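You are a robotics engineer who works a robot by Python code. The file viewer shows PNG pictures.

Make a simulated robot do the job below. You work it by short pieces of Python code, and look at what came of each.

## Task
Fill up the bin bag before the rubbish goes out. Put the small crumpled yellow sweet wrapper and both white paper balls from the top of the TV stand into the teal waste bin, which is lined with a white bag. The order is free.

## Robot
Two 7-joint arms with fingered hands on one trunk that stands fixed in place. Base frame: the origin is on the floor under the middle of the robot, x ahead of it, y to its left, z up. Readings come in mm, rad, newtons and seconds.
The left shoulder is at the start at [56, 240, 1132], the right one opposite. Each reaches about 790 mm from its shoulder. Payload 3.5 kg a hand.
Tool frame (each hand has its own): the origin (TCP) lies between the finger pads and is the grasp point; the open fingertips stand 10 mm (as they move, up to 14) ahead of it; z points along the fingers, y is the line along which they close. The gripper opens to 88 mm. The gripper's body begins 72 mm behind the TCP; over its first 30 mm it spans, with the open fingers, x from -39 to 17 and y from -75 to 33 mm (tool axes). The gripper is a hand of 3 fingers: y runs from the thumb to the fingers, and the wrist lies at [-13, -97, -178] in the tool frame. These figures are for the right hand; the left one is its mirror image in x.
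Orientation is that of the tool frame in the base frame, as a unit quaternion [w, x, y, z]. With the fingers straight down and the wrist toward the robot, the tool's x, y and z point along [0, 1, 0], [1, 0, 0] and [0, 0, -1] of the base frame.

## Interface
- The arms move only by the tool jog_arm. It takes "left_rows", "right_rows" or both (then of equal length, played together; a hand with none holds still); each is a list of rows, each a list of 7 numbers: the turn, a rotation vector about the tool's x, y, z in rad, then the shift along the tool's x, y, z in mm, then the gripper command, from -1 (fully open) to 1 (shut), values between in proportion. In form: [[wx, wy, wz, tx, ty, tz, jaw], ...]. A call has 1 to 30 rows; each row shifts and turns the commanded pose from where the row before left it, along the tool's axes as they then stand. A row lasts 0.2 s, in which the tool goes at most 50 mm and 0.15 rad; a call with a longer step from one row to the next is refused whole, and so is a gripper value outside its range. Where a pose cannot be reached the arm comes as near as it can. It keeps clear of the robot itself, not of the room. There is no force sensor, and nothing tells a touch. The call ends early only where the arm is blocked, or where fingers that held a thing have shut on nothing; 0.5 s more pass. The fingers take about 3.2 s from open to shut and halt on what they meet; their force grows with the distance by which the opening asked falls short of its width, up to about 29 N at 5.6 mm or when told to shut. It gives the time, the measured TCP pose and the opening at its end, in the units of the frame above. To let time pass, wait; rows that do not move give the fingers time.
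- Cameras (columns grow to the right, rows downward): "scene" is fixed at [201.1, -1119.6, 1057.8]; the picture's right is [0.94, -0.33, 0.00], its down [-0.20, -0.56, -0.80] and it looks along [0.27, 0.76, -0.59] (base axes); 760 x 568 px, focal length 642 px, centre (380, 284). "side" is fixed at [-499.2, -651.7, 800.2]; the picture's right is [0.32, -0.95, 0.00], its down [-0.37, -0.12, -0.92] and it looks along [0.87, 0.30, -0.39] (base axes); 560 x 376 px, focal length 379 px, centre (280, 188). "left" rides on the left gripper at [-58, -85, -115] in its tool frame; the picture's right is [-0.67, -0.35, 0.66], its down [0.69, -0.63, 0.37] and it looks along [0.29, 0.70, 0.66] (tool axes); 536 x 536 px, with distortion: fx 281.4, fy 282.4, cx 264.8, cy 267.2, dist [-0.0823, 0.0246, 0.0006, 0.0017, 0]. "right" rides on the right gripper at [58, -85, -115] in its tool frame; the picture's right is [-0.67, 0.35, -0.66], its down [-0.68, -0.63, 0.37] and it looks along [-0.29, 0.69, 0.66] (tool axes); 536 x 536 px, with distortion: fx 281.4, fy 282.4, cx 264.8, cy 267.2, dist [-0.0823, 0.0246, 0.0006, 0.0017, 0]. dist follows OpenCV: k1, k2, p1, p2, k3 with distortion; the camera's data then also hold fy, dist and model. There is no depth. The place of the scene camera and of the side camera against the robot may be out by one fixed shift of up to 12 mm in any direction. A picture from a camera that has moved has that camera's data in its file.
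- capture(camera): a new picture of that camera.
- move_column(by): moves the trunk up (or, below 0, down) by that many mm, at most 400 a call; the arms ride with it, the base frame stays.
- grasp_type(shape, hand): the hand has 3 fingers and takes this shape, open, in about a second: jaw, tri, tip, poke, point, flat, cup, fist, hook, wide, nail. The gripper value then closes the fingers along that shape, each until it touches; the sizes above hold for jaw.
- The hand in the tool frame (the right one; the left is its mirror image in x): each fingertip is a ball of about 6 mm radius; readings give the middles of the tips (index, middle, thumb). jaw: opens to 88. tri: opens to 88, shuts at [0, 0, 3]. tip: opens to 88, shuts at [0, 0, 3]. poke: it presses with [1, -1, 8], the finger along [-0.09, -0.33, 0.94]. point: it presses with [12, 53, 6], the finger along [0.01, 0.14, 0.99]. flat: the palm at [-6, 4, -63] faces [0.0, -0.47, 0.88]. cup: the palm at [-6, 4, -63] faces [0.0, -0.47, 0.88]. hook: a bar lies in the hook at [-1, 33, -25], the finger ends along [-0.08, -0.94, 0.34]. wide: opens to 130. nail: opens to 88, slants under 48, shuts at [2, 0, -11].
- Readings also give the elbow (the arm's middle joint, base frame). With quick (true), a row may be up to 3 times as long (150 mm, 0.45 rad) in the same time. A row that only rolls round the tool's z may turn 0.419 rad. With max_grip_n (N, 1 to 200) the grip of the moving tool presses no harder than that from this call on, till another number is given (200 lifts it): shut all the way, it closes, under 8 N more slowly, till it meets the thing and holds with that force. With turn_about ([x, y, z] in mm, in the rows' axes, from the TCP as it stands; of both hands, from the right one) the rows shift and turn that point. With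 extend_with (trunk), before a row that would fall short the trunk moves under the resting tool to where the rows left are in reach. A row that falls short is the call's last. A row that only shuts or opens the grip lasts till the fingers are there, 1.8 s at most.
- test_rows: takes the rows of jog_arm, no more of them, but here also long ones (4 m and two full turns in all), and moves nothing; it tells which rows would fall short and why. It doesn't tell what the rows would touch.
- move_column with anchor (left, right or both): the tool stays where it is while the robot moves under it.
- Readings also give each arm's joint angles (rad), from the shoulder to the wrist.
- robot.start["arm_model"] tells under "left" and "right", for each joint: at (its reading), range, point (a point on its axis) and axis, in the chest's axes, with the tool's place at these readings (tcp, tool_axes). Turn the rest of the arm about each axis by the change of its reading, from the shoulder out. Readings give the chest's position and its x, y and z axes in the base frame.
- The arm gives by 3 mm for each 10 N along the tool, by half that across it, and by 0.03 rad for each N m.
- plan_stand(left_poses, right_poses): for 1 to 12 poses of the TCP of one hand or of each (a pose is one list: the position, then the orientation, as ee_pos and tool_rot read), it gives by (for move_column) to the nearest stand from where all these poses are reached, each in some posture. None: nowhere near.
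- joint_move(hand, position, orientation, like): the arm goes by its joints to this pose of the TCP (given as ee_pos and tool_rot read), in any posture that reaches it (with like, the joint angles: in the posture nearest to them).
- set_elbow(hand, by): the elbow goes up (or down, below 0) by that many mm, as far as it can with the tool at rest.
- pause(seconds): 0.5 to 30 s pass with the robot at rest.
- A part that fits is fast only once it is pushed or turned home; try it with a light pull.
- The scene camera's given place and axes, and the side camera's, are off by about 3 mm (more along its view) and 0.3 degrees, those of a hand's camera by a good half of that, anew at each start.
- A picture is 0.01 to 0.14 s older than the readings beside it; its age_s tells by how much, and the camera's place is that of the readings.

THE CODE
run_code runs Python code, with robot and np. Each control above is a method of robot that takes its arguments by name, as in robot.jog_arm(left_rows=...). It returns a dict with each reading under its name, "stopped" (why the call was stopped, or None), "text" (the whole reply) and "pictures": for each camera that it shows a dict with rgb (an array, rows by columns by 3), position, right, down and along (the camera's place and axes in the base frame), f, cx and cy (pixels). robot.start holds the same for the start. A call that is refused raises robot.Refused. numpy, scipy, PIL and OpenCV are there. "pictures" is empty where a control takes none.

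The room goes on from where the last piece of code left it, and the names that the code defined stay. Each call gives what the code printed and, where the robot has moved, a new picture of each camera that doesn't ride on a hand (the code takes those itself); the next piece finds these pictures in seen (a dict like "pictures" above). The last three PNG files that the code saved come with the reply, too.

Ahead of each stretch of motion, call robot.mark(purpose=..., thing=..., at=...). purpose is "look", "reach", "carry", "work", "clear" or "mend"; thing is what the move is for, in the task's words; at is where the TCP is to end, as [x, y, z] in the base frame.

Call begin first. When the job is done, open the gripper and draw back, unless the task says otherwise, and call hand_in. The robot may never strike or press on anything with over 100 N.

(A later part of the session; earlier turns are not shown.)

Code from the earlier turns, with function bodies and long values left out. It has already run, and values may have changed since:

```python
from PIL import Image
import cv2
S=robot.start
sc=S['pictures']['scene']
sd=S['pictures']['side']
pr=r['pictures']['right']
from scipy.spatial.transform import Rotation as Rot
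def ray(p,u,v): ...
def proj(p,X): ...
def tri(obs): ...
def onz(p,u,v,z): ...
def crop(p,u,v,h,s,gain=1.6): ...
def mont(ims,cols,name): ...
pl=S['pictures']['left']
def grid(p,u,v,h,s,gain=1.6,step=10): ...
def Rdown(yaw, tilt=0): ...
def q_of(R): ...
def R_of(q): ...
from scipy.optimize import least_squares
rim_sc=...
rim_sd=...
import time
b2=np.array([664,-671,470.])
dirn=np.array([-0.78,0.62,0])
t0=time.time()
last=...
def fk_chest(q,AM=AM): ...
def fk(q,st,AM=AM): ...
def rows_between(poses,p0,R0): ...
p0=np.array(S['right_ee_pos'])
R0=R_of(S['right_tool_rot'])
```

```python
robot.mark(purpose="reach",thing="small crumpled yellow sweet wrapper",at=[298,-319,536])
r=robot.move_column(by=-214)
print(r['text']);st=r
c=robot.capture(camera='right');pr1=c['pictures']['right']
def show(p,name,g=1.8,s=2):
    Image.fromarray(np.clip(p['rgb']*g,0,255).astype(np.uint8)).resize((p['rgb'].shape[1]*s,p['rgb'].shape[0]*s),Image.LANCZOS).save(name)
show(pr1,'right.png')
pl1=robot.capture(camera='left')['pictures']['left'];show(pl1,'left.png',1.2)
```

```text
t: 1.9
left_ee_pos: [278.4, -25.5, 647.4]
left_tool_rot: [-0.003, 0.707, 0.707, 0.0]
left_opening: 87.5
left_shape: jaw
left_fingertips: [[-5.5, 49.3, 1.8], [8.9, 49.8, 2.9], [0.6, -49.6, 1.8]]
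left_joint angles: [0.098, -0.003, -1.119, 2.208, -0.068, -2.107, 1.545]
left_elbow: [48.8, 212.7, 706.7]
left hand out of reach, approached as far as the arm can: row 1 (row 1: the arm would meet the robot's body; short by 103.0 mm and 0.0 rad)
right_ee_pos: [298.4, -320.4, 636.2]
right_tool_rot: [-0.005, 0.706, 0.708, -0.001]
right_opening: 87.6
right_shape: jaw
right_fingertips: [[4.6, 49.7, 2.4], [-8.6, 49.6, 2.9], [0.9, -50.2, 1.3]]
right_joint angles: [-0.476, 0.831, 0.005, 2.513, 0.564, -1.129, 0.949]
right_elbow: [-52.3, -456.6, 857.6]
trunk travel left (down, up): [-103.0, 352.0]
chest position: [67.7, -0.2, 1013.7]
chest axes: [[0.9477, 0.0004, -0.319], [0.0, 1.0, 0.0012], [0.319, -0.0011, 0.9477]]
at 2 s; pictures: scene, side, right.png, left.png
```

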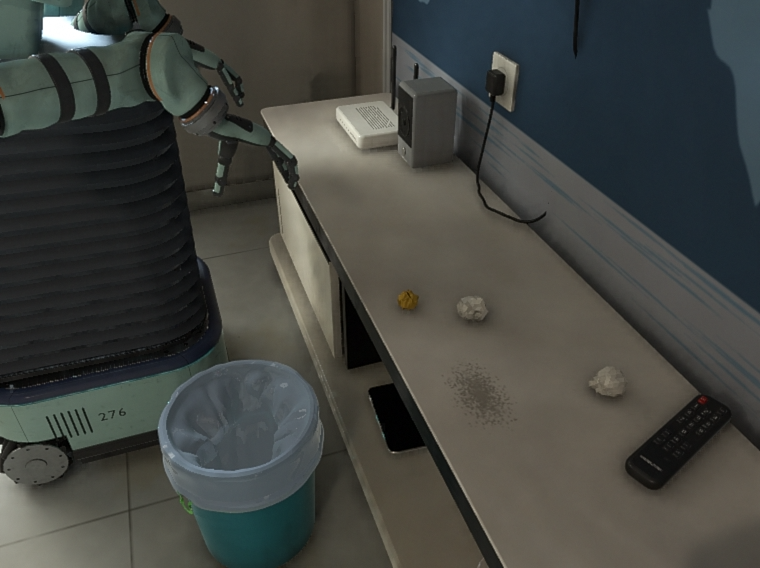

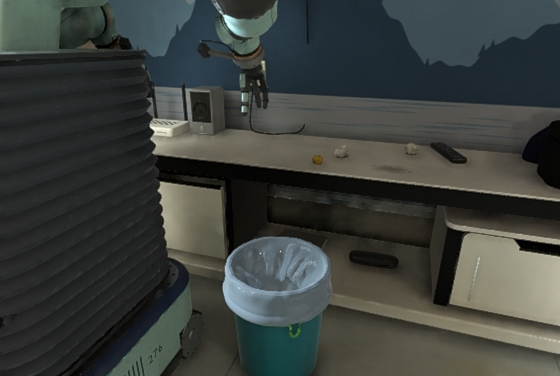

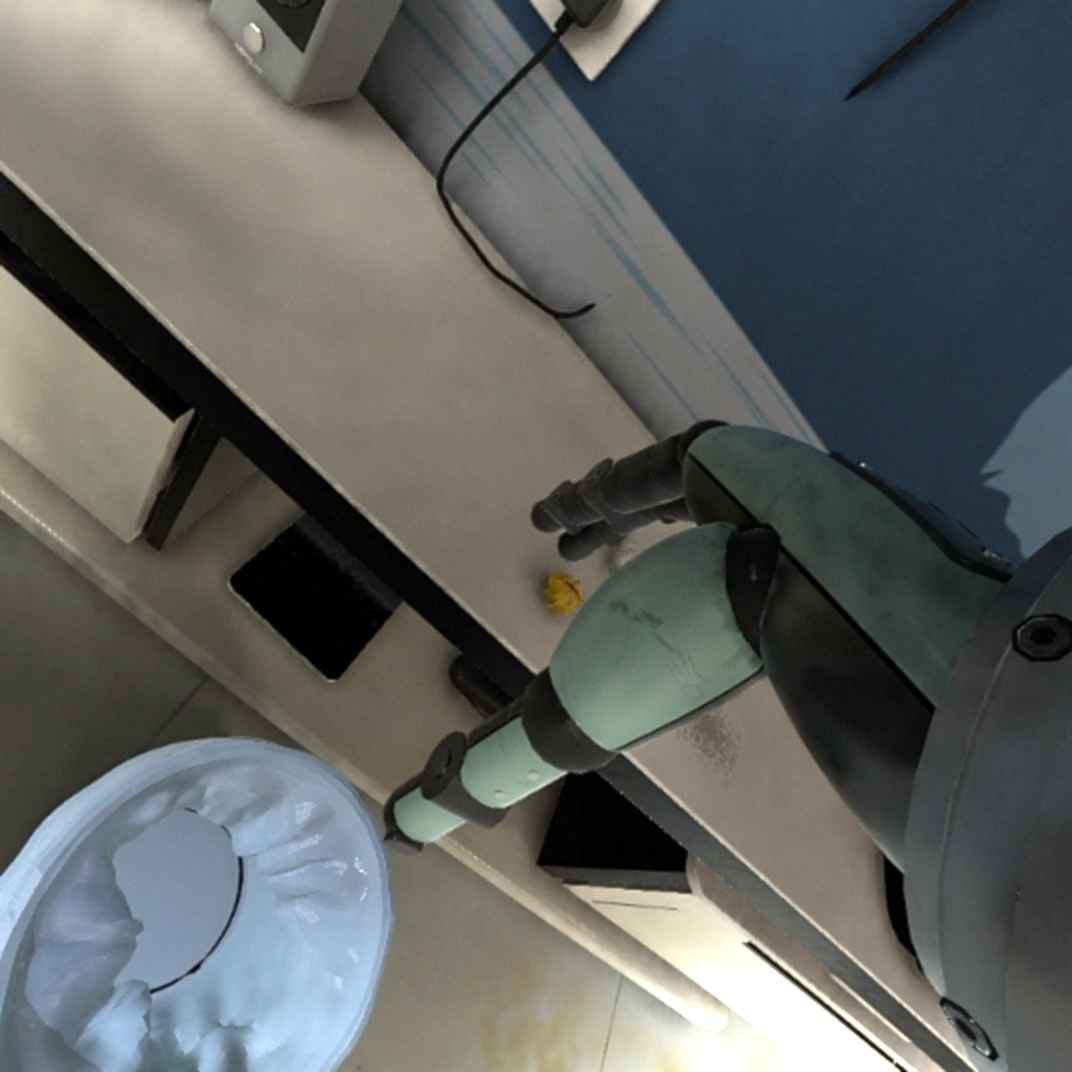

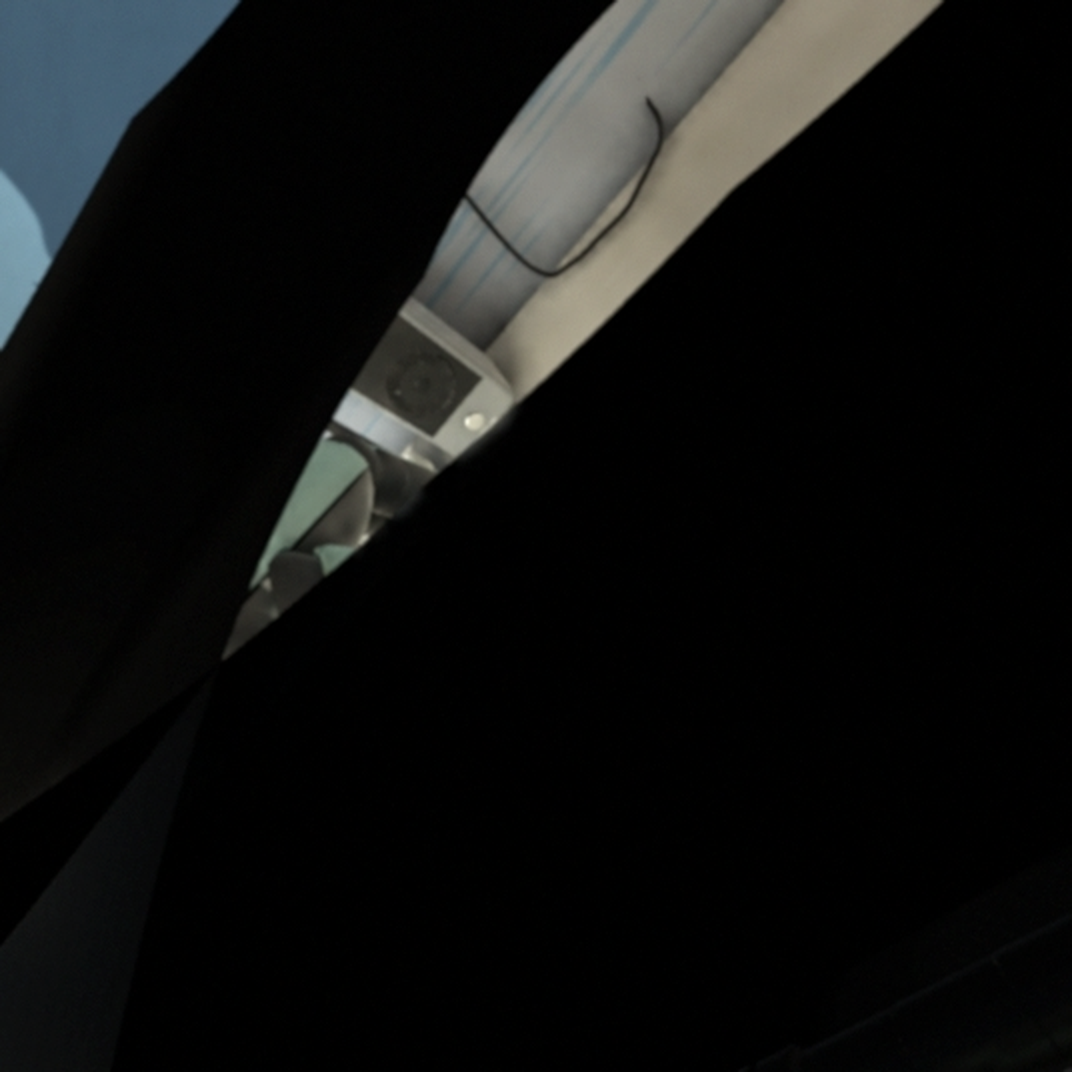

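```python
from scipy.spatial.transform import Slerp
def jaw(o): return float(np.clip(1-2*o/88,-1,1))
def ease(n):
    t=np.arange(1,n+1)/n; return 0.5*(t+ (3*t**2-2*t**3)) if n<4 else 0.25*t+0.75*(3*t**2-2*t**3)
def bez(P,s):
    P=[np.array(p,float) for p in P]
    while len(P)>1: P=[a*(1-s)+b*s for a,b in zip(P[:-1],P[1:])]
    return P[0]
def path(ctrl,Ra,Rb,j0,j1,n=None,vmax=38,wmax=0.12,rs=(0,1)):
    ss=np.linspace(0,1,400);C=np.array([bez(ctrl,s) for s in ss])
    L=np.r_[0,np.cumsum(np.linalg.norm(np.diff(C,axis=0),axis=1))]+ss*1e-6
    ang=Rot.from_matrix(Ra.T@Rb).magnitude()/(rs[1]-rs[0])
    if n is None: n=int(np.ceil(max(L[-1]/vmax,ang/wmax)*1.38))
    sl=Slerp([0,1],Rot.from_matrix([Ra,Rb]));out=[]
    for e in ease(n):
        e=min(e,1.0)
        p=bez(ctrl,np.interp(e*L[-1],L,ss))
        out.append((p,sl(float(np.clip((e-rs[0])/(rs[1]-rs[0]),0,1))).as_matrix(),j0+(j1-j0)*e))
    return out
def cur(h='right'): return np.array(st[h+'_ee_pos']),R_of(st[h+'_tool_rot'])
print(tri([(pr,236,316),(pr1,281.5,296.5)]),tri([(pr,236,316),(pr1,281.5,296.5),(sc,408,300),(sd,317.5,160)]))
pR,RR=cur();pL,RL=cur('left')
PR=path([pR,[488,-427,645]],RR,Rdown(-15),-1,jaw(62),n=9)
PL=path([pL,pL+[70,30,15],[400,130,690]],RL,Rdown(0),-1,-1,n=9)
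rR=rows_between(PR,pR,RR);rL=rows_between(PL,pL,RL)
print(robot.test_rows(left_rows=rL,right_rows=rR)['text'])
print(robot.plan_stand(left_poses=[[400,130,587]+q_of(Rdown(0))],right_poses=[[568,-479,470]+q_of(Rdown(-25))])['text'])
```

```text
(array([ 488.11021564, -428.85841292,  468.4979905 ]), [0.2, 0.2]) (array([ 486.98822   , -427.19854585,  469.33334799]), [1.1, 1.2, 5.2, 5.4])
every row is in reach
left fingertips at the last pose, as now bent (base frame): [[449.0, 126.0, 688.0], [450.0, 140.0, 687.0], [350.0, 131.0, 689.0]]
right fingertips at the last pose, as now bent (base frame): [[536.0, -434.0, 643.0], [534.0, -448.0, 642.0], [439.0, -413.0, 644.0]]
by: None
at 2 s; pictures: scene, side
```

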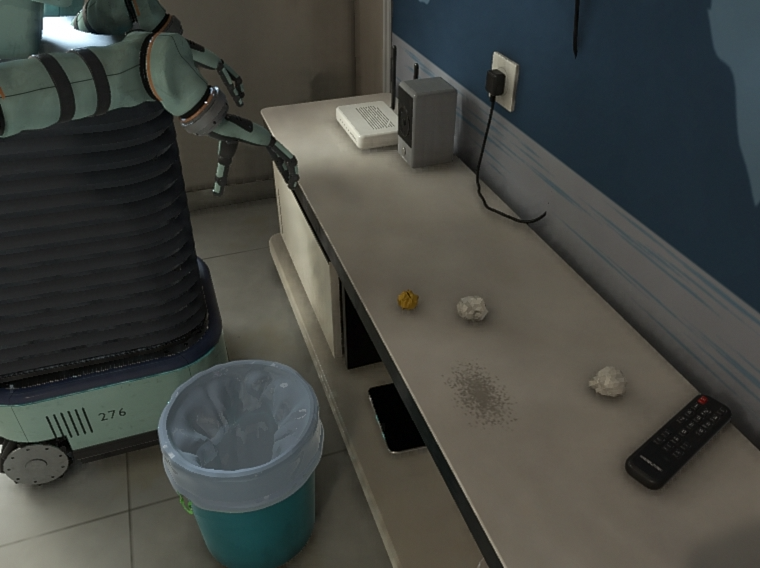

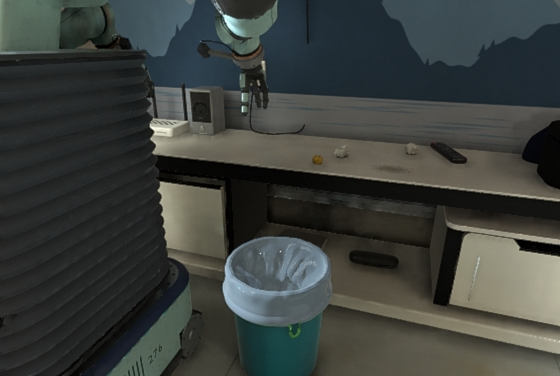

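```python
print('R b1',robot.plan_stand(right_poses=[[568,-479,470]+q_of(Rdown(-25))])['text'])
print('R w',robot.plan_stand(right_poses=[[488,-427,470]+q_of(Rdown(-15))])['text'])
for P in ([400,130,587],[420,200,587],[400,240,600],[450,100,600],[350,300,600]):
    print(P,robot.plan_stand(left_poses=[P+q_of(Rdown(0))])['text'],robot.plan_stand(left_poses=[P+q_of(Rdown(0))],right_poses=[[568,-479,470]+q_of(Rdown(-25))])['text'],robot.plan_stand(left_poses=[P+q_of(Rdown(0)),[568,479,470]+q_of(Rdown(25))])['text'])
for t in (0,10,15,20,28):
    r=robot.test_rows(right_rows=rows_between([(b2,Rdown(-43,t),-1)],pR,RR));print(t,r['text'])
```

```text
R b1 by: -100.0
R w by: -100.0
[400, 130, 587] by: 0.0 by: None by: 0.0
[420, 200, 587] by: 0.0 by: None by: 0.0
[400, 240, 600] by: 0.0 by: None by: 0.0
[450, 100, 600] by: 0.0 by: -100.0 by: -100.0
[350, 300, 600] by: 0.0 by: None by: 0.0
0 right hand would fall short: row 1 (row 1: the arm is stretched; short by 110.0 mm and 0.157 rad; no clear posture reaches the last pose from here; with extend_with the robot looks for a place from which the rows are in reach)
right fingertips at the last pose, as now bent (base frame): [[702.0, -701.0, 469.0], [693.0, -712.0, 468.0], [626.0, -637.0, 469.0]]
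10 right hand would fall short: row 1 (row 1: the arm is stretched; short by 96.0 mm and 0.14 rad; the last pose is in reach with the trunk moved by -100.0 mm; with extend_with the robot looks for a place from which the rows are in reach)
right fingertips at the last pose, as now bent (base frame): [[702.0, -701.0, 477.0], [693.0, -712.0, 476.0], [627.0, -638.0, 461.0]]
15 right hand would fall short: row 1 (row 1: the arm is stretched; short by 93.0 mm and 0.14 rad; the last pose is in reach with the trunk moved by -100.0 mm; with extend_with the robot looks for a place from which the rows are in reach)
right fingertips at the last pose, as now bent (base frame): [[701.0, -700.0, 481.0], [693.0, -711.0, 481.0], [628.0, -639.0, 456.0]]
20 right hand would fall short: row 1 (row 1: the arm is stretched; short by 90.0 mm and 0.14 rad; the last pose is in reach with the trunk moved by -100.0 mm; with extend_with the robot looks for a place from which the rows are in reach)
right fingertips at the last pose, as now bent (base frame): [[700.0, -700.0, 485.0], [692.0, -711.0, 485.0], [629.0, -640.0, 452.0]]
28 right hand would fall short: row 1 (row 1: the arm is stretched; short by 90.0 mm and 0.157 rad; the last pose is in reach with the trunk moved by -100.0 mm; with extend_with the robot looks for a place from which the rows are in reach)
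right fingertips at the last pose, as now bent (base frame): [[699.0, -698.0, 492.0], [690.0, -709.0, 491.0], [631.0, -642.0, 446.0]]
at 2 s; pictures: scene, side
```

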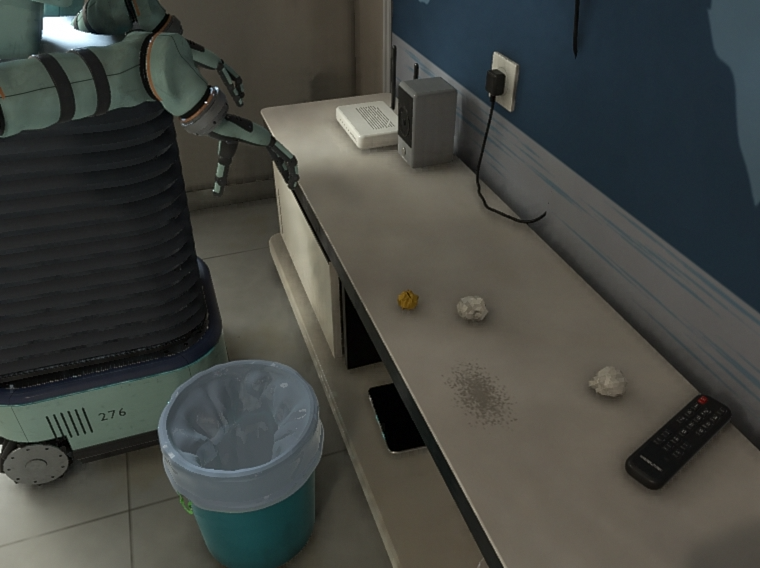

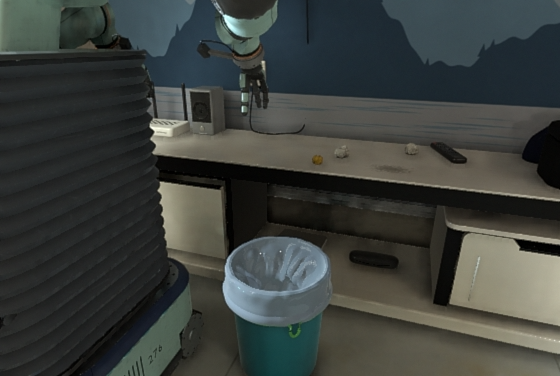

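```python
PR=path([pR,[488,-428,645]],RR,Rdown(-15),-1,jaw(62),n=9)
PL=path([pL,pL+[90,30,20],[450,100,703]],RL,Rdown(0),-1,-1,n=9)
rR=rows_between(PR,pR,RR);rL=rows_between(PL,pL,RL)
t=robot.test_rows(left_rows=rL,right_rows=rR)['text'];print(t)
assert 'every row' in t
robot.mark(purpose="reach",thing="small crumpled yellow sweet wrapper",at=[488,-428,542])
st=robot.jog_arm(left_rows=rL,right_rows=rR);print(st['text'],st['stopped'])
pr2=robot.capture(camera='right')['pictures']['right']
if not st['stopped']:
    st=robot.move_column(by=st['trunk travel left (down, up)'][0] if 'trunk travel left (down, up)' in st else -103);print(st['text'])
pr3=robot.capture(camera='right')['pictures']['right']
show(pr2,'r2.png');show(pr3,'r3.png')
```

```text
every row is in reach
left fingertips at the last pose, as now bent (base frame): [[499.0, 97.0, 701.0], [500.0, 111.0, 700.0], [400.0, 102.0, 702.0]]
right fingertips at the last pose, as now bent (base frame): [[536.0, -435.0, 643.0], [533.0, -449.0, 642.0], [439.0, -414.0, 644.0]]
t: 5.1
left_ee_pos: [450.4, 102.7, 702.8]
left_tool_rot: [0.0, 0.707, 0.707, 0.001]
left_opening: 87.5
left_shape: jaw
left_fingertips: [[-5.5, 49.3, 1.8], [8.9, 49.8, 2.9], [0.6, -49.6, 1.8]]
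left_joint angles: [0.48, 0.197, -0.464, 2.304, 0.667, -2.272, 1.393]
left_elbow: [184.5, 270.9, 708.4]
right_ee_pos: [486.6, -426.3, 643.3]
right_tool_rot: [0.001, 0.793, 0.609, -0.003]
right_opening: 61.7
right_shape: jaw
right_fingertips: [[5.4, 35.6, 4.2], [-8.4, 36.7, 3.2], [0.0, -37.9, 2.0]]
right_joint angles: [0.129, 0.962, 0.035, 1.97, 0.909, -1.312, 1.052]
right_elbow: [111.3, -484.1, 824.2]
left joints allow a turn about the tool's z of: [5.76, -0.524]
right joints allow a turn about the tool's z of: [2.793, -4.712]
trunk travel left (down, up): [-103.0, 352.0]
chest position: [70.2, -0.4, 1012.5]
chest axes: [[0.9468, 0.0004, -0.3219], [0.0, 1.0, 0.0012], [0.3219, -0.0011, 0.9468]] None
t: 6.9
left_ee_pos: [448.6, 101.9, 595.6]
left_tool_rot: [-0.001, 0.708, 0.706, -0.004]
left_opening: 87.5
left_shape: jaw
left_fingertips: [[-5.5, 49.3, 1.8], [8.9, 49.8, 2.9], [0.6, -49.6, 1.8]]
left_joint angles: [0.581, 0.091, -0.457, 2.522, 0.705, -2.567, 1.456]
left_elbow: [203.1, 237.1, 561.6]
right_ee_pos: [487.0, -427.5, 543.4]
right_tool_rot: [0.002, 0.794, 0.608, -0.002]
right_opening: 61.7
right_shape: jaw
right_fingertips: [[5.1, 36.4, 4.7], [-8.4, 36.7, 3.2], [0.0, -37.9, 2.0]]
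right_joint angles: [0.009, 1.105, 0.264, 2.197, 0.963, -1.288, 1.182]
right_elbow: [121.4, -509.4, 741.7]
trunk travel left (down, up): [0.0, 455.0]
chest position: [127.8, -0.3, 884.5]
chest axes: [[0.8571, 0.0006, -0.5152], [0.0, 1.0, 0.0012], [0.5152, -0.001, 0.8571]]
at 7 s; pictures: scene, side, r2.png, r3.png
```

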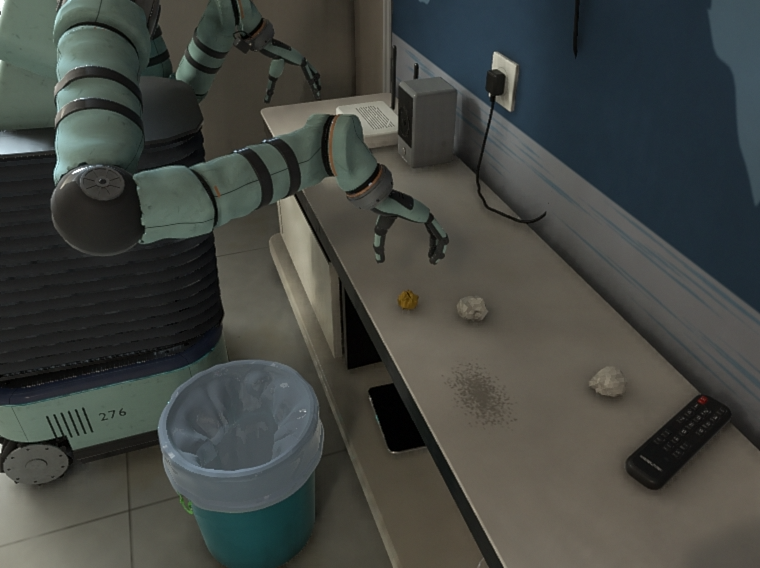

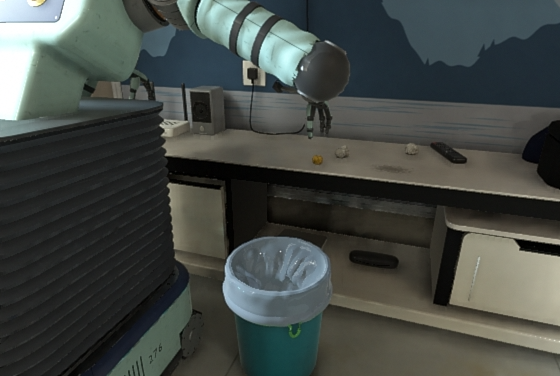

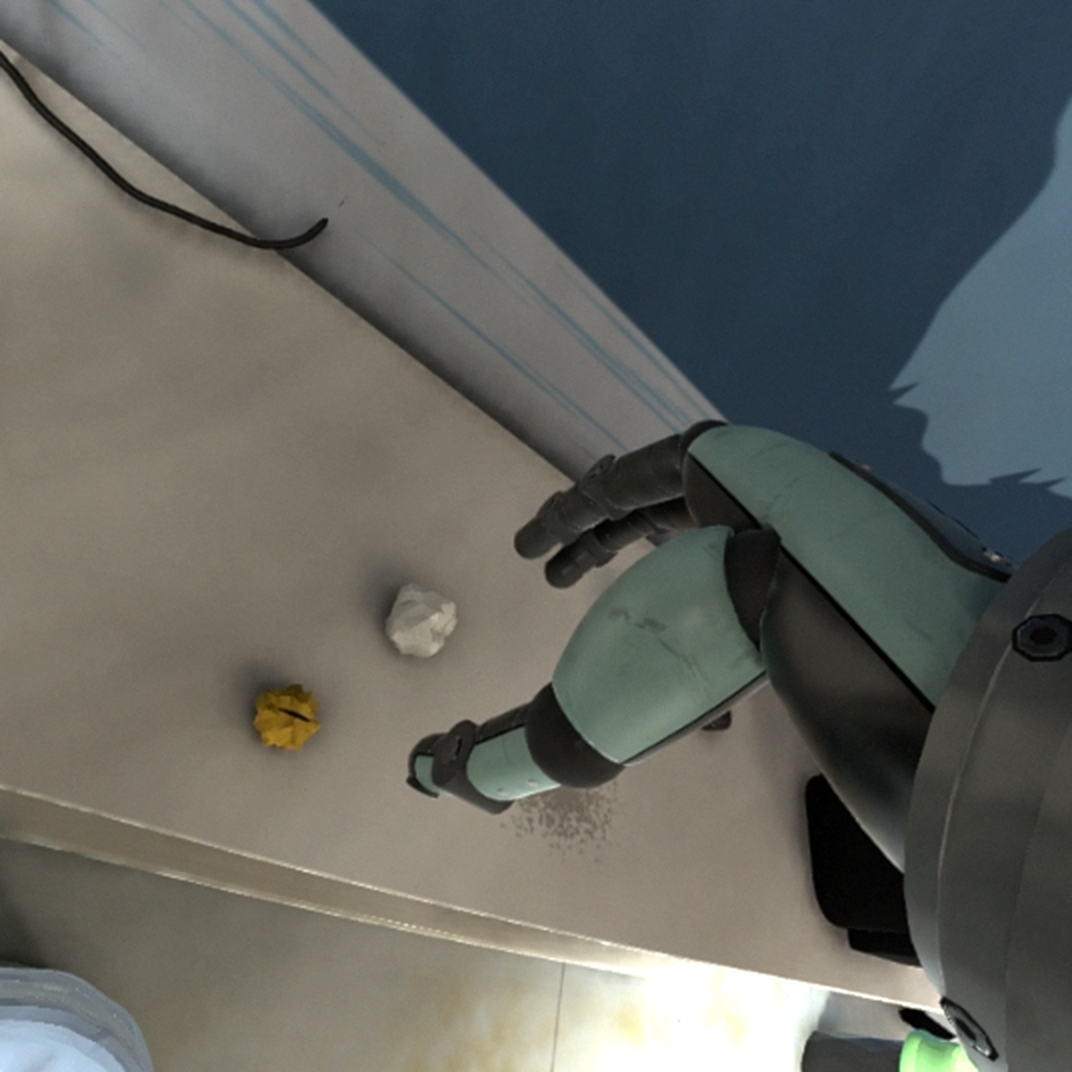

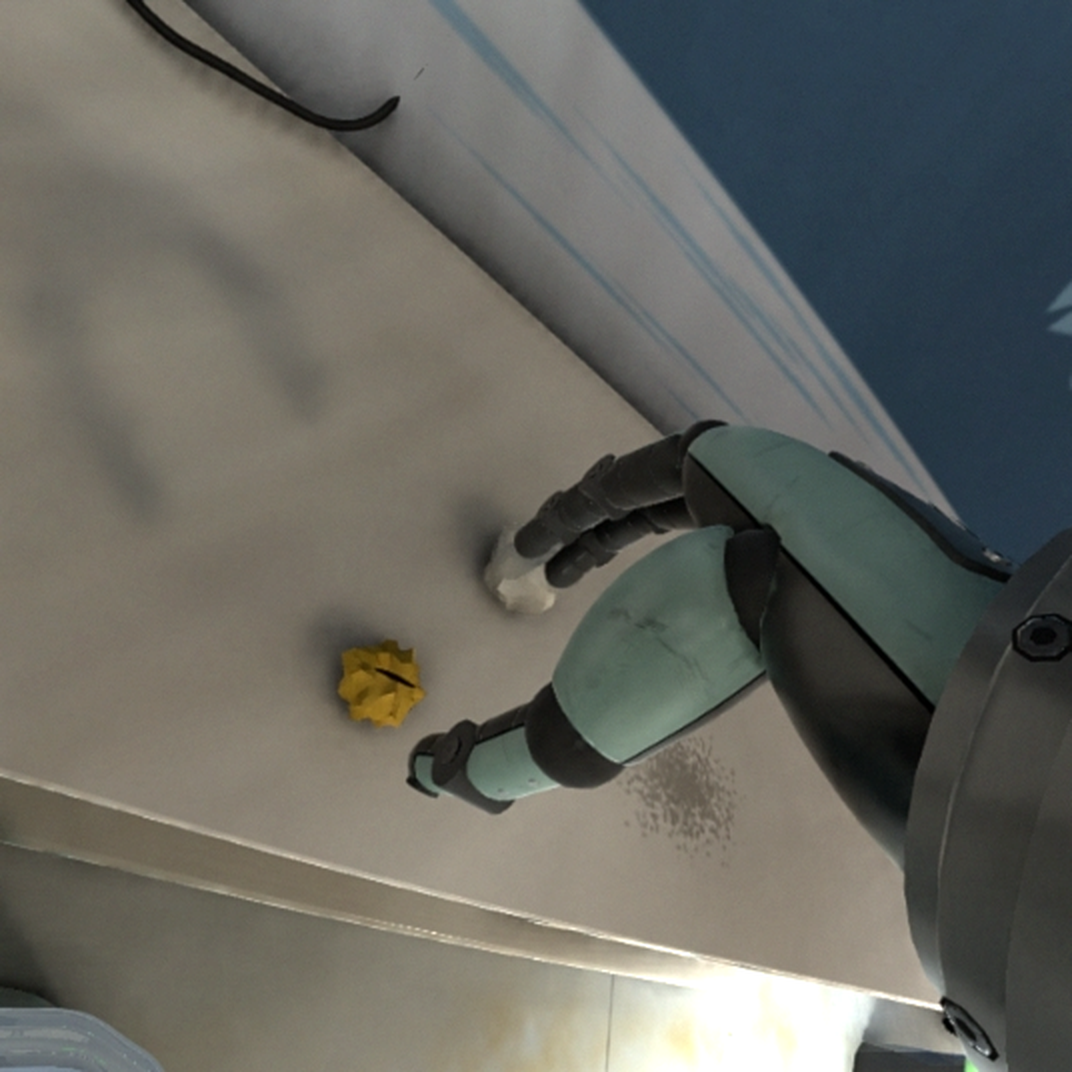

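```python
def yc(p):
    hsv=cv2.cvtColor(p['rgb'].astype(np.uint8),cv2.COLOR_RGB2HSV)
    m=((hsv[...,0]>14)&(hsv[...,0]<32)&(hsv[...,1]>135)&(hsv[...,2]>25)).astype(np.uint8)
    u,v=proj(p,[488,-428,469])[0].astype(int)
    mm=np.zeros_like(m);mm[max(v-40,0):v+40,max(u-40,0):u+40]=1;m*=mm
    cs,_=cv2.findContours(m,cv2.RETR_EXTERNAL,cv2.CHAIN_APPROX_NONE);c=max(cs,key=cv2.contourArea)
    h=cv2.convexHull(c);M=cv2.moments(h)
    return M['m10']/M['m00']+.5,M['m01']/M['m00']+.5,h[:,0]+.5
obs=[]
for p in (pr,pr1,pr2,pr3,sc,sd):
    u,v,h=yc(p);obs.append((p,u,v))
    o,d=ray(p,u,v);D=np.linalg.norm(o-[488,-428,469])
    rad=[D*np.arccos(np.clip(ray(p,*x)[1]@d,-1,1)) for x in h]
    print(round(u,1),round(v,1),np.round([min(rad),np.mean(rad),max(rad)],1))
print(tri(obs[:4]),tri(obs[1:4]),tri(obs[2:4]),tri(obs[:5]),tri(obs),sep='\n')
print('b1',tri([(pr,272.5,302),(pr2,210.5,310.5)]),tri([(pr,272.5,302),(pr2,210.5,310.5),(sc,472.2,308.3),(sd,342,152)]))
print('stain',tri([(pr1,357,370),(pr3,342.5,398.5)]),tri([(pr1,357,370),(pr3,342.5,398.5),(sc,480,394),(sd,391.5,168.5)]),tri([(sc,480,394),(sd,391.5,168.5)]))
# front edge: planes
def edge(p,pts,z): return [onz(p,u/2,v/2,z).round(1) for u,v in pts]
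for z in (450,455,460):
    print(z,edge(pr1,[(0,168),(330,476),(530,668)],z),edge(pr3,[(0,773),(500,913)],z),edge(pr2,[(0,786),(500,919)],z))
# fingertips in fixed cameras
p,R=cur();tips=np.array(st['right_fingertips'])@R.T+p
from PIL import ImageDraw
ims=[]
for cam in (seen['scene'],seen['side']):
    uv=proj(cam,tips);u,v=uv.mean(0).astype(int);im=crop(cam,u,v,50,7);d=ImageDraw.Draw(im)
    for a,b in uv:
        x,y=(a-u+50)*7,(b-v+50)*7;d.ellipse([x-3,y-3,x+3,y+3],fill=(255,0,0))
    ims.append(im)
uv=proj(pr3,tips);u,v=uv.mean(0).astype(int);im=crop(pr3,u,v,87,4,2.5).resize((700,700));d=ImageDraw.Draw(im)
for a,b in uv:
    x,y=(a-u+87)*700/174,(b-v+87)*700/174;d.ellipse([x-3,y-3,x+3,y+3],fill=(255,0,0))
ims.append(im);mont(ims,2,'c.png')
```

```text
235.8 316.0 [13.5 14.8 16.3]
281.3 296.6 [13.5 14.9 16.1]
143.0 358.8 [14.3 15.6 16.7]
190.1 341.7 [14.5 15.6 17. ]
408.1 300.5 [13.8 14.5 15.2]
317.5 160.0 [12.  12.8 13.1]
(array([ 491.68177171, -430.62238175,  463.75939402]), [0.5, 0.8, 0.8, 0.3])
(array([ 491.63463128, -430.56309919,  464.17395311]), [0.7, 0.8, 0.4])
(array([ 492.26168141, -430.87438021,  462.3044815 ]), [0.5, 0.5])
(array([ 487.6087726 , -427.06698273,  472.05526252]), [1.8, 2.6, 2.7, 0.7, 2.1])
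(array([ 488.57048138, -427.721884  ,  468.57014332]), [0.9, 1.5, 2.6, 1.2, 5.1, 5.1])
b1 (array([ 571.740926  , -482.71343652,  470.54011097]), [0.3, 0.3]) (array([ 568.1714472 , -480.06746777,  473.52311873]), [1.2, 1.9, 4.3, 5.1])
stain (array([ 509.59053123, -651.4070089 ,  445.88560363]), [3.8, 3.8]) (array([ 501.0926197 , -628.44517582,  461.92108343]), [8.4, 3.6, 8.2, 5.0]) (array([ 509.3724702 , -623.86760411,  457.49065557]), [4.6, 4.6])
450 [array([431.5, -14.6, 450. ]), array([ 434.1, -251.5,  450. ]), array([ 430.3, -440.3,  450. ])] [array([ 430.5, -339.9,  450. ]), array([ 429. , -516.5,  450. ])] [array([ 431.5, -338.3,  450. ]), array([ 430.6, -598.3,  450. ])]
455 [array([427.9, -18.7, 455. ]), array([ 430.5, -251.7,  455. ]), array([ 426.7, -437.4,  455. ])] [array([ 430.2, -340.1,  455. ]), array([ 428.7, -512.5,  455. ])] [array([ 431.3, -338.5,  455. ]), array([ 430.5, -594.2,  455. ])]
460 [array([424.3, -22.9, 460. ]), array([ 426.9, -251.9,  460. ]), array([ 423.1, -434.4,  460. ])] [array([ 430. , -340.3,  460. ]), array([ 428.5, -508.4,  460. ])] [array([ 431.1, -338.6,  460. ]), array([ 430.3, -590.2,  460. ])]
at 7 s; pictures: c.png
```

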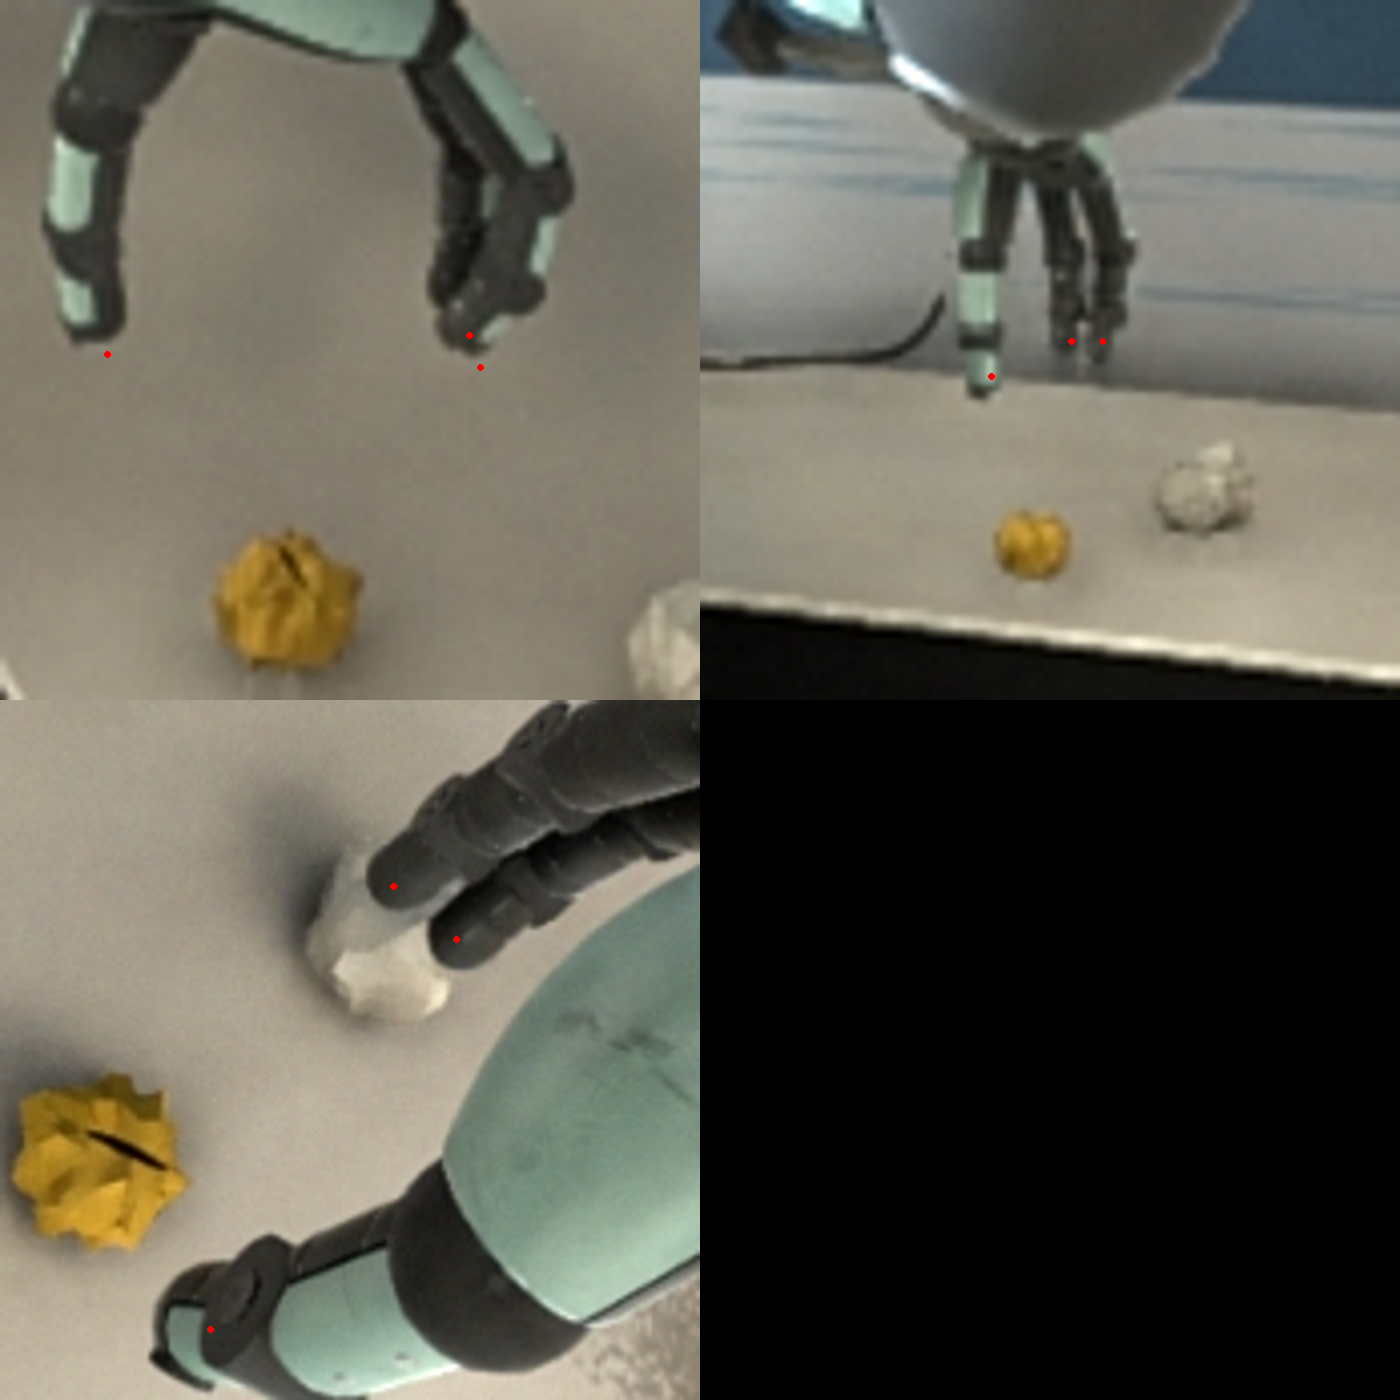

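```python
dsc=np.array([2.0,5.4]);dsd=np.array([0.9,-0.3])
def fx(a,b): return [(sc,*(np.array(a)+dsc)),(sd,*(np.array(b)+dsd))]
print('w',tri(fx((408.1,300.2),(317.5,160))),tri(obs[:4]+fx((408.1,300.2),(317.5,160))))
print('b1',tri(fx((472.2,308.3),(342,152))),tri([(pr,272.5,302),(pr2,210.5,310.5)]+fx((472.2,308.3),(342,152))))
print('b2',tri(fx((608,381.8),(411.5,149))))
print('stain',tri(fx((480,394),(391.5,168.5))))
print('bin')
rim_pr1=np.array([(0,885),(60,795),(140,750),(230,737),(320,760),(375,810),(395,900),(375,1000),(335,1070)])/2
for z in (280,285,290,295,300):
    out=[]
    for p,r in ((sc,rim_sc+dsc),(sd,rim_sd+dsd),(pr1,rim_pr1)):
        P=np.array([onz(p,u,v,z)[:2] for u,v in r])
        f=least_squares(lambda a:np.linalg.norm(P-a[:2],axis=1)-a[2],[*P.mean(0),100]);out.append(f.x.round(0))
    print(z,out)
p,R=cur()
W=np.array([491.3,-430,465.5]);BIN=np.array([226,-402,300.])
P1=path([p,W],R,Rdown(-15),jaw(62),jaw(50),n=6)
for yb in (-15,-35,-50):
    P2=path([W,W+[0,0,130],[BIN[0],BIN[1],640],BIN],Rdown(-15),Rdown(yb),1,1)
    print(len(P2),robot.test_rows(right_rows=rows_between(P1+P2,p,R))['text'])
print(np.array([x[0] for x in P2]).round(0))
for t in (0,5,10,15,20):
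    r=robot.test_rows(right_rows=rows_between([(np.array([668,-674,467]),Rdown(-43,t),-1)],p,R));print(t,r['text'])
```

```text
w (array([ 490.40724254, -428.88034407,  464.49290841]), [0.9, 0.9]) (array([ 490.66655586, -429.75094635,  465.07815419]), [0.3, 0.9, 1.3, 0.3, 1.1, 1.4])
b1 (array([ 568.35352773, -483.56983262,  470.2103402 ]), [0.8, 0.8]) (array([ 570.78255102, -482.7606364 ,  469.94243625]), [1.1, 1.2, 1.9, 1.4])
b2 (array([ 663.87542942, -675.11584099,  471.22514983]), [1.6, 1.6])
stain (array([ 510.06328465, -628.12179586,  456.051534  ]), [1.6, 1.6])
bin
280 [array([ 224., -391.,  122.]), array([ 240., -397.,  125.]), array([ 217., -404.,  132.])]
285 [array([ 224., -396.,  122.]), array([ 233., -400.,  123.]), array([ 217., -403.,  130.])]
290 [array([ 223., -401.,  121.]), array([ 225., -402.,  122.]), array([ 217., -401.,  129.])]
295 [array([ 223., -405.,  120.]), array([ 218., -405.,  121.]), array([ 217., -400.,  127.])]
300 [array([ 223., -410.,  119.]), array([ 211., -407.,  120.]), array([ 217., -398.,  126.])]
19 every row is in reach
right fingertips at the last pose, as now bent (base frame): [[263.0, -407.0, 295.0], [260.0, -420.0, 296.0], [190.0, -392.0, 297.0]]
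19 right hand would fall short: row 15 (row 15: joint 1, 4 at its end (1 is at the shoulder); short by 24.0 mm and 0.017 rad; another posture of the arm reaches the last pose; with extend_with the robot looks for a place from which the rows are in reach)
right fingertips at the last pose, as now bent (base frame): [[260.0, -419.0, 295.0], [251.0, -430.0, 296.0], [195.0, -380.0, 297.0]]
19 right hand would fall short: row 14, 15 (row 14: joint 1, 4 at its end (1 is at the shoulder); short by 7.0 mm and 0.017 rad; another posture of the arm reaches the last pose; with extend_with the robot looks for a place from which the rows are in reach)
right fingertips at the last pose, as now bent (base frame): [[254.0, -427.0, 295.0], [243.0, -436.0, 296.0], [202.0, -373.0, 297.0]]
[[ 491. -430.  475.]
 [ 488. -430.  490.]
 [ 480. -429.  509.]
 [ 466. -427.  528.]
 [ 445. -425.  546.]
 [ 416. -422.  558.]
 [ 384. -419.  562.]
 [ 349. -415.  557.]
 [ 317. -412.  541.]
 [ 290. -409.  518.]
 [ 268. -406.  489.]
 [ 253. -405.  458.]
 [ 242. -404.  427.]
 [ 235. -403.  397.]
 [ 230. -402.  369.]
 [ 228. -402.  345.]
 [ 226. -402.  325.]
 [ 226. -402.  310.]
 [ 226. -402.  300.]]
0 right hand would fall short: row 1 (row 1: the arm is stretched; short by 9.0 mm and 0.017 rad; no clear posture reaches the last pose from here; with extend_with the robot looks for a place from which the rows are in reach)
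right fingertips at the last pose, as now bent (base frame): [[699.0, -695.0, 461.0], [689.0, -705.0, 462.0], [641.0, -648.0, 463.0]]
5 every row is in reach
right fingertips at the last pose, as now bent (base frame): [[699.0, -695.0, 465.0], [690.0, -705.0, 466.0], [641.0, -648.0, 460.0]]
10 every row is in reach
right fingertips at the last pose, as now bent (base frame): [[699.0, -695.0, 468.0], [689.0, -705.0, 469.0], [641.0, -648.0, 457.0]]
15 every row is in reach
right fingertips at the last pose, as now bent (base frame): [[699.0, -695.0, 471.0], [689.0, -705.0, 472.0], [642.0, -649.0, 454.0]]
20 every row is in reach
right fingertips at the last pose, as now bent (base frame): [[698.0, -694.0, 474.0], [689.0, -704.0, 475.0], [643.0, -650.0, 451.0]]
at 7 s; pictures: scene, side
```

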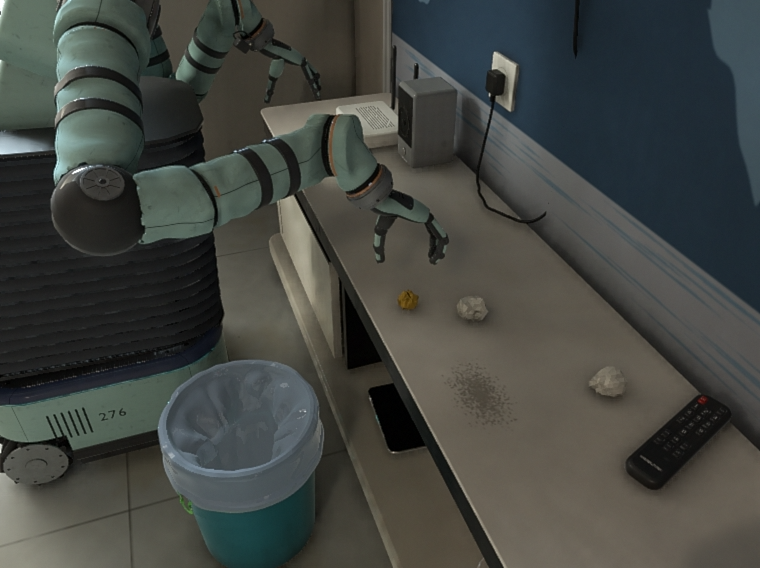

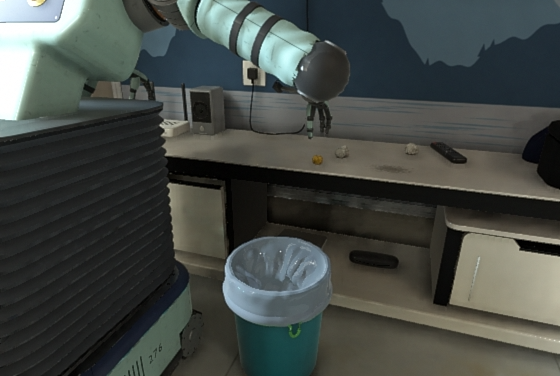

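```python
def go(P,**k):
    global st
    p,R=cur();rows=rows_between(P,p,R)
    t=robot.test_rows(right_rows=rows)['text']
    assert 'every row' in t,t
    st=robot.jog_arm(right_rows=rows,**k)
    rep()
def rep():
    p,R=cur()
    print('stopped:',st['stopped']);print('\n'.join(l for l in st['text'].split('\n') if not l.startswith(('left_','left joints','chest axes'))))
    print('tips',(np.array(st['right_fingertips'])@R.T+p).round(1).tolist())
def hand(): return robot.capture(camera='right')['pictures']['right']
def views(name='c.png',h=50):
    p,R=cur();a=robot.capture(camera='scene')['pictures']['scene'];b=robot.capture(camera='side')['pictures']['side'];c=hand()
    ims=[]
    for cam,dd,hh,g in ((a,dsc,h,1.6),(b,dsd,h*2//3,1.6),(c,0,110,2.0)):
        u,v=(proj(cam,p)[0]-dd).astype(int);ims.append(crop(cam,u,v,hh,6,g).resize((600,600),Image.LANCZOS))
    ims.append(Image.fromarray(np.clip(c['rgb']*1.8,0,255).astype(np.uint8)).resize((600,600)))
    mont(ims,2,name);return a,b,c
p,R=cur()
W=np.array([491,-429.3,466.5])
robot.mark(purpose="reach",thing="small crumpled yellow sweet wrapper",at=W.tolist())
go(path([p,W],R,Rdown(-15),jaw(62),jaw(50),n=6))
v1=views()
```

```text
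stopped: None
t: 8.4
right_ee_pos: [491.7, -428.4, 464.6]
right_tool_rot: [0.001, 0.794, 0.608, -0.003]
right_opening: 51.5
right_shape: jaw
right_fingertips: [[4.7, 30.9, 4.0], [-8.7, 31.7, 2.6], [0.0, -32.2, 2.9]]
right_joint angles: [0.093, 0.97, 0.084, 2.018, 0.749, -1.119, 1.077]
right_elbow: [118.4, -489.6, 695.4]
right joints allow a turn about the tool's z of: [3.142, -0.524]
trunk travel left (down, up): [0.0, 455.0]
chest position: [128.4, -1.5, 882.6]
tips [[522.7, -431.9, 460.5], [520.0, -445.1, 462.0], [460.6, -420.0, 461.8]]
at 8 s; pictures: scene, side, c.png
```

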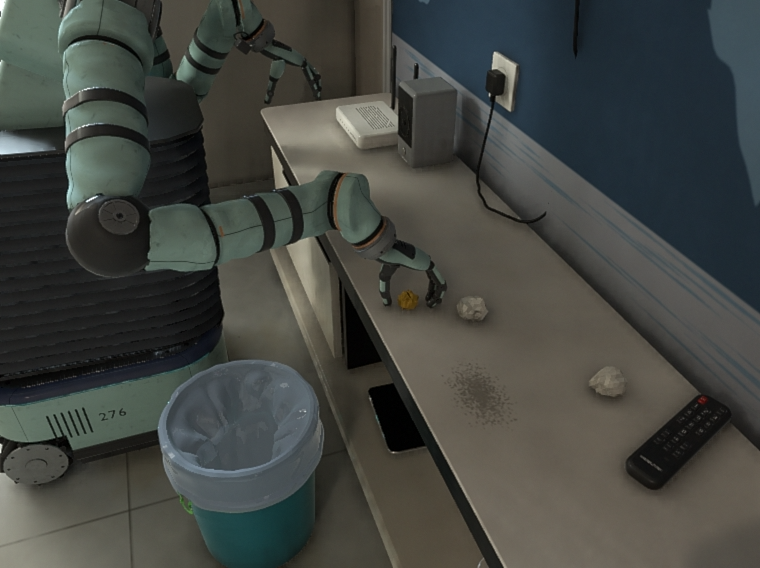

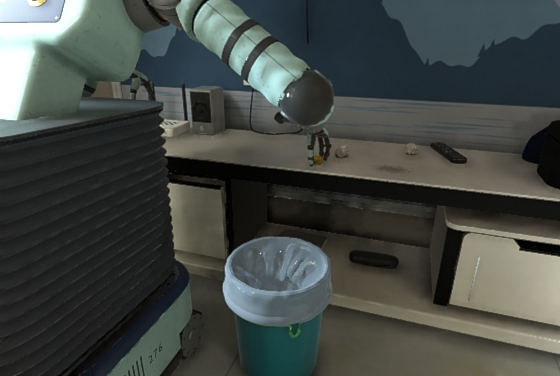

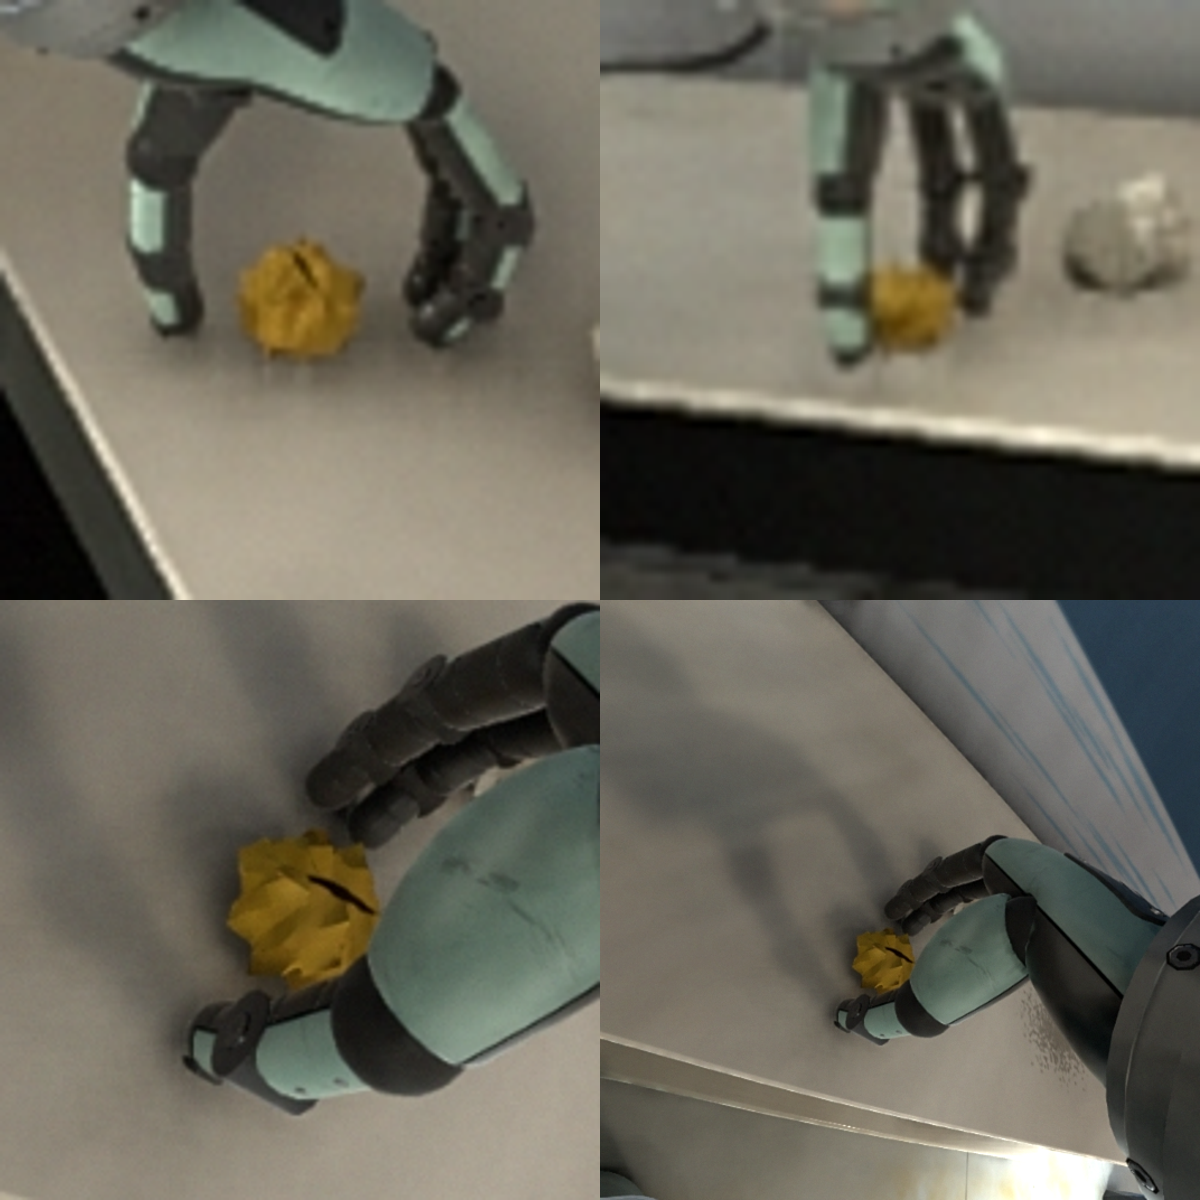

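```python
st=robot.jog_arm(right_rows=[[0,0,0,0,0,0,1]],max_grip_n=8);rep()
v2=views()
```

```text
stopped: None
t: 11.3
right_ee_pos: [491.7, -428.5, 464.8]
right_tool_rot: [0.001, 0.794, 0.608, -0.003]
right_opening: 0.0
right_shape: jaw
right_fingertips: [[4.0, 2.0, 2.8], [-9.5, 1.2, 2.9], [-1.9, -7.5, 3.0]]
right_joint angles: [0.094, 0.97, 0.084, 2.018, 0.749, -1.121, 1.077]
right_elbow: [118.4, -489.6, 695.4]
right joints allow a turn about the tool's z of: [3.142, -0.524]
trunk travel left (down, up): [0.0, 455.0]
chest position: [128.4, -1.5, 882.6]
tips [[494.7, -425.2, 462.0], [490.4, -438.0, 462.0], [484.0, -428.4, 461.8]]
at 11 s; pictures: scene, side, c.png
```

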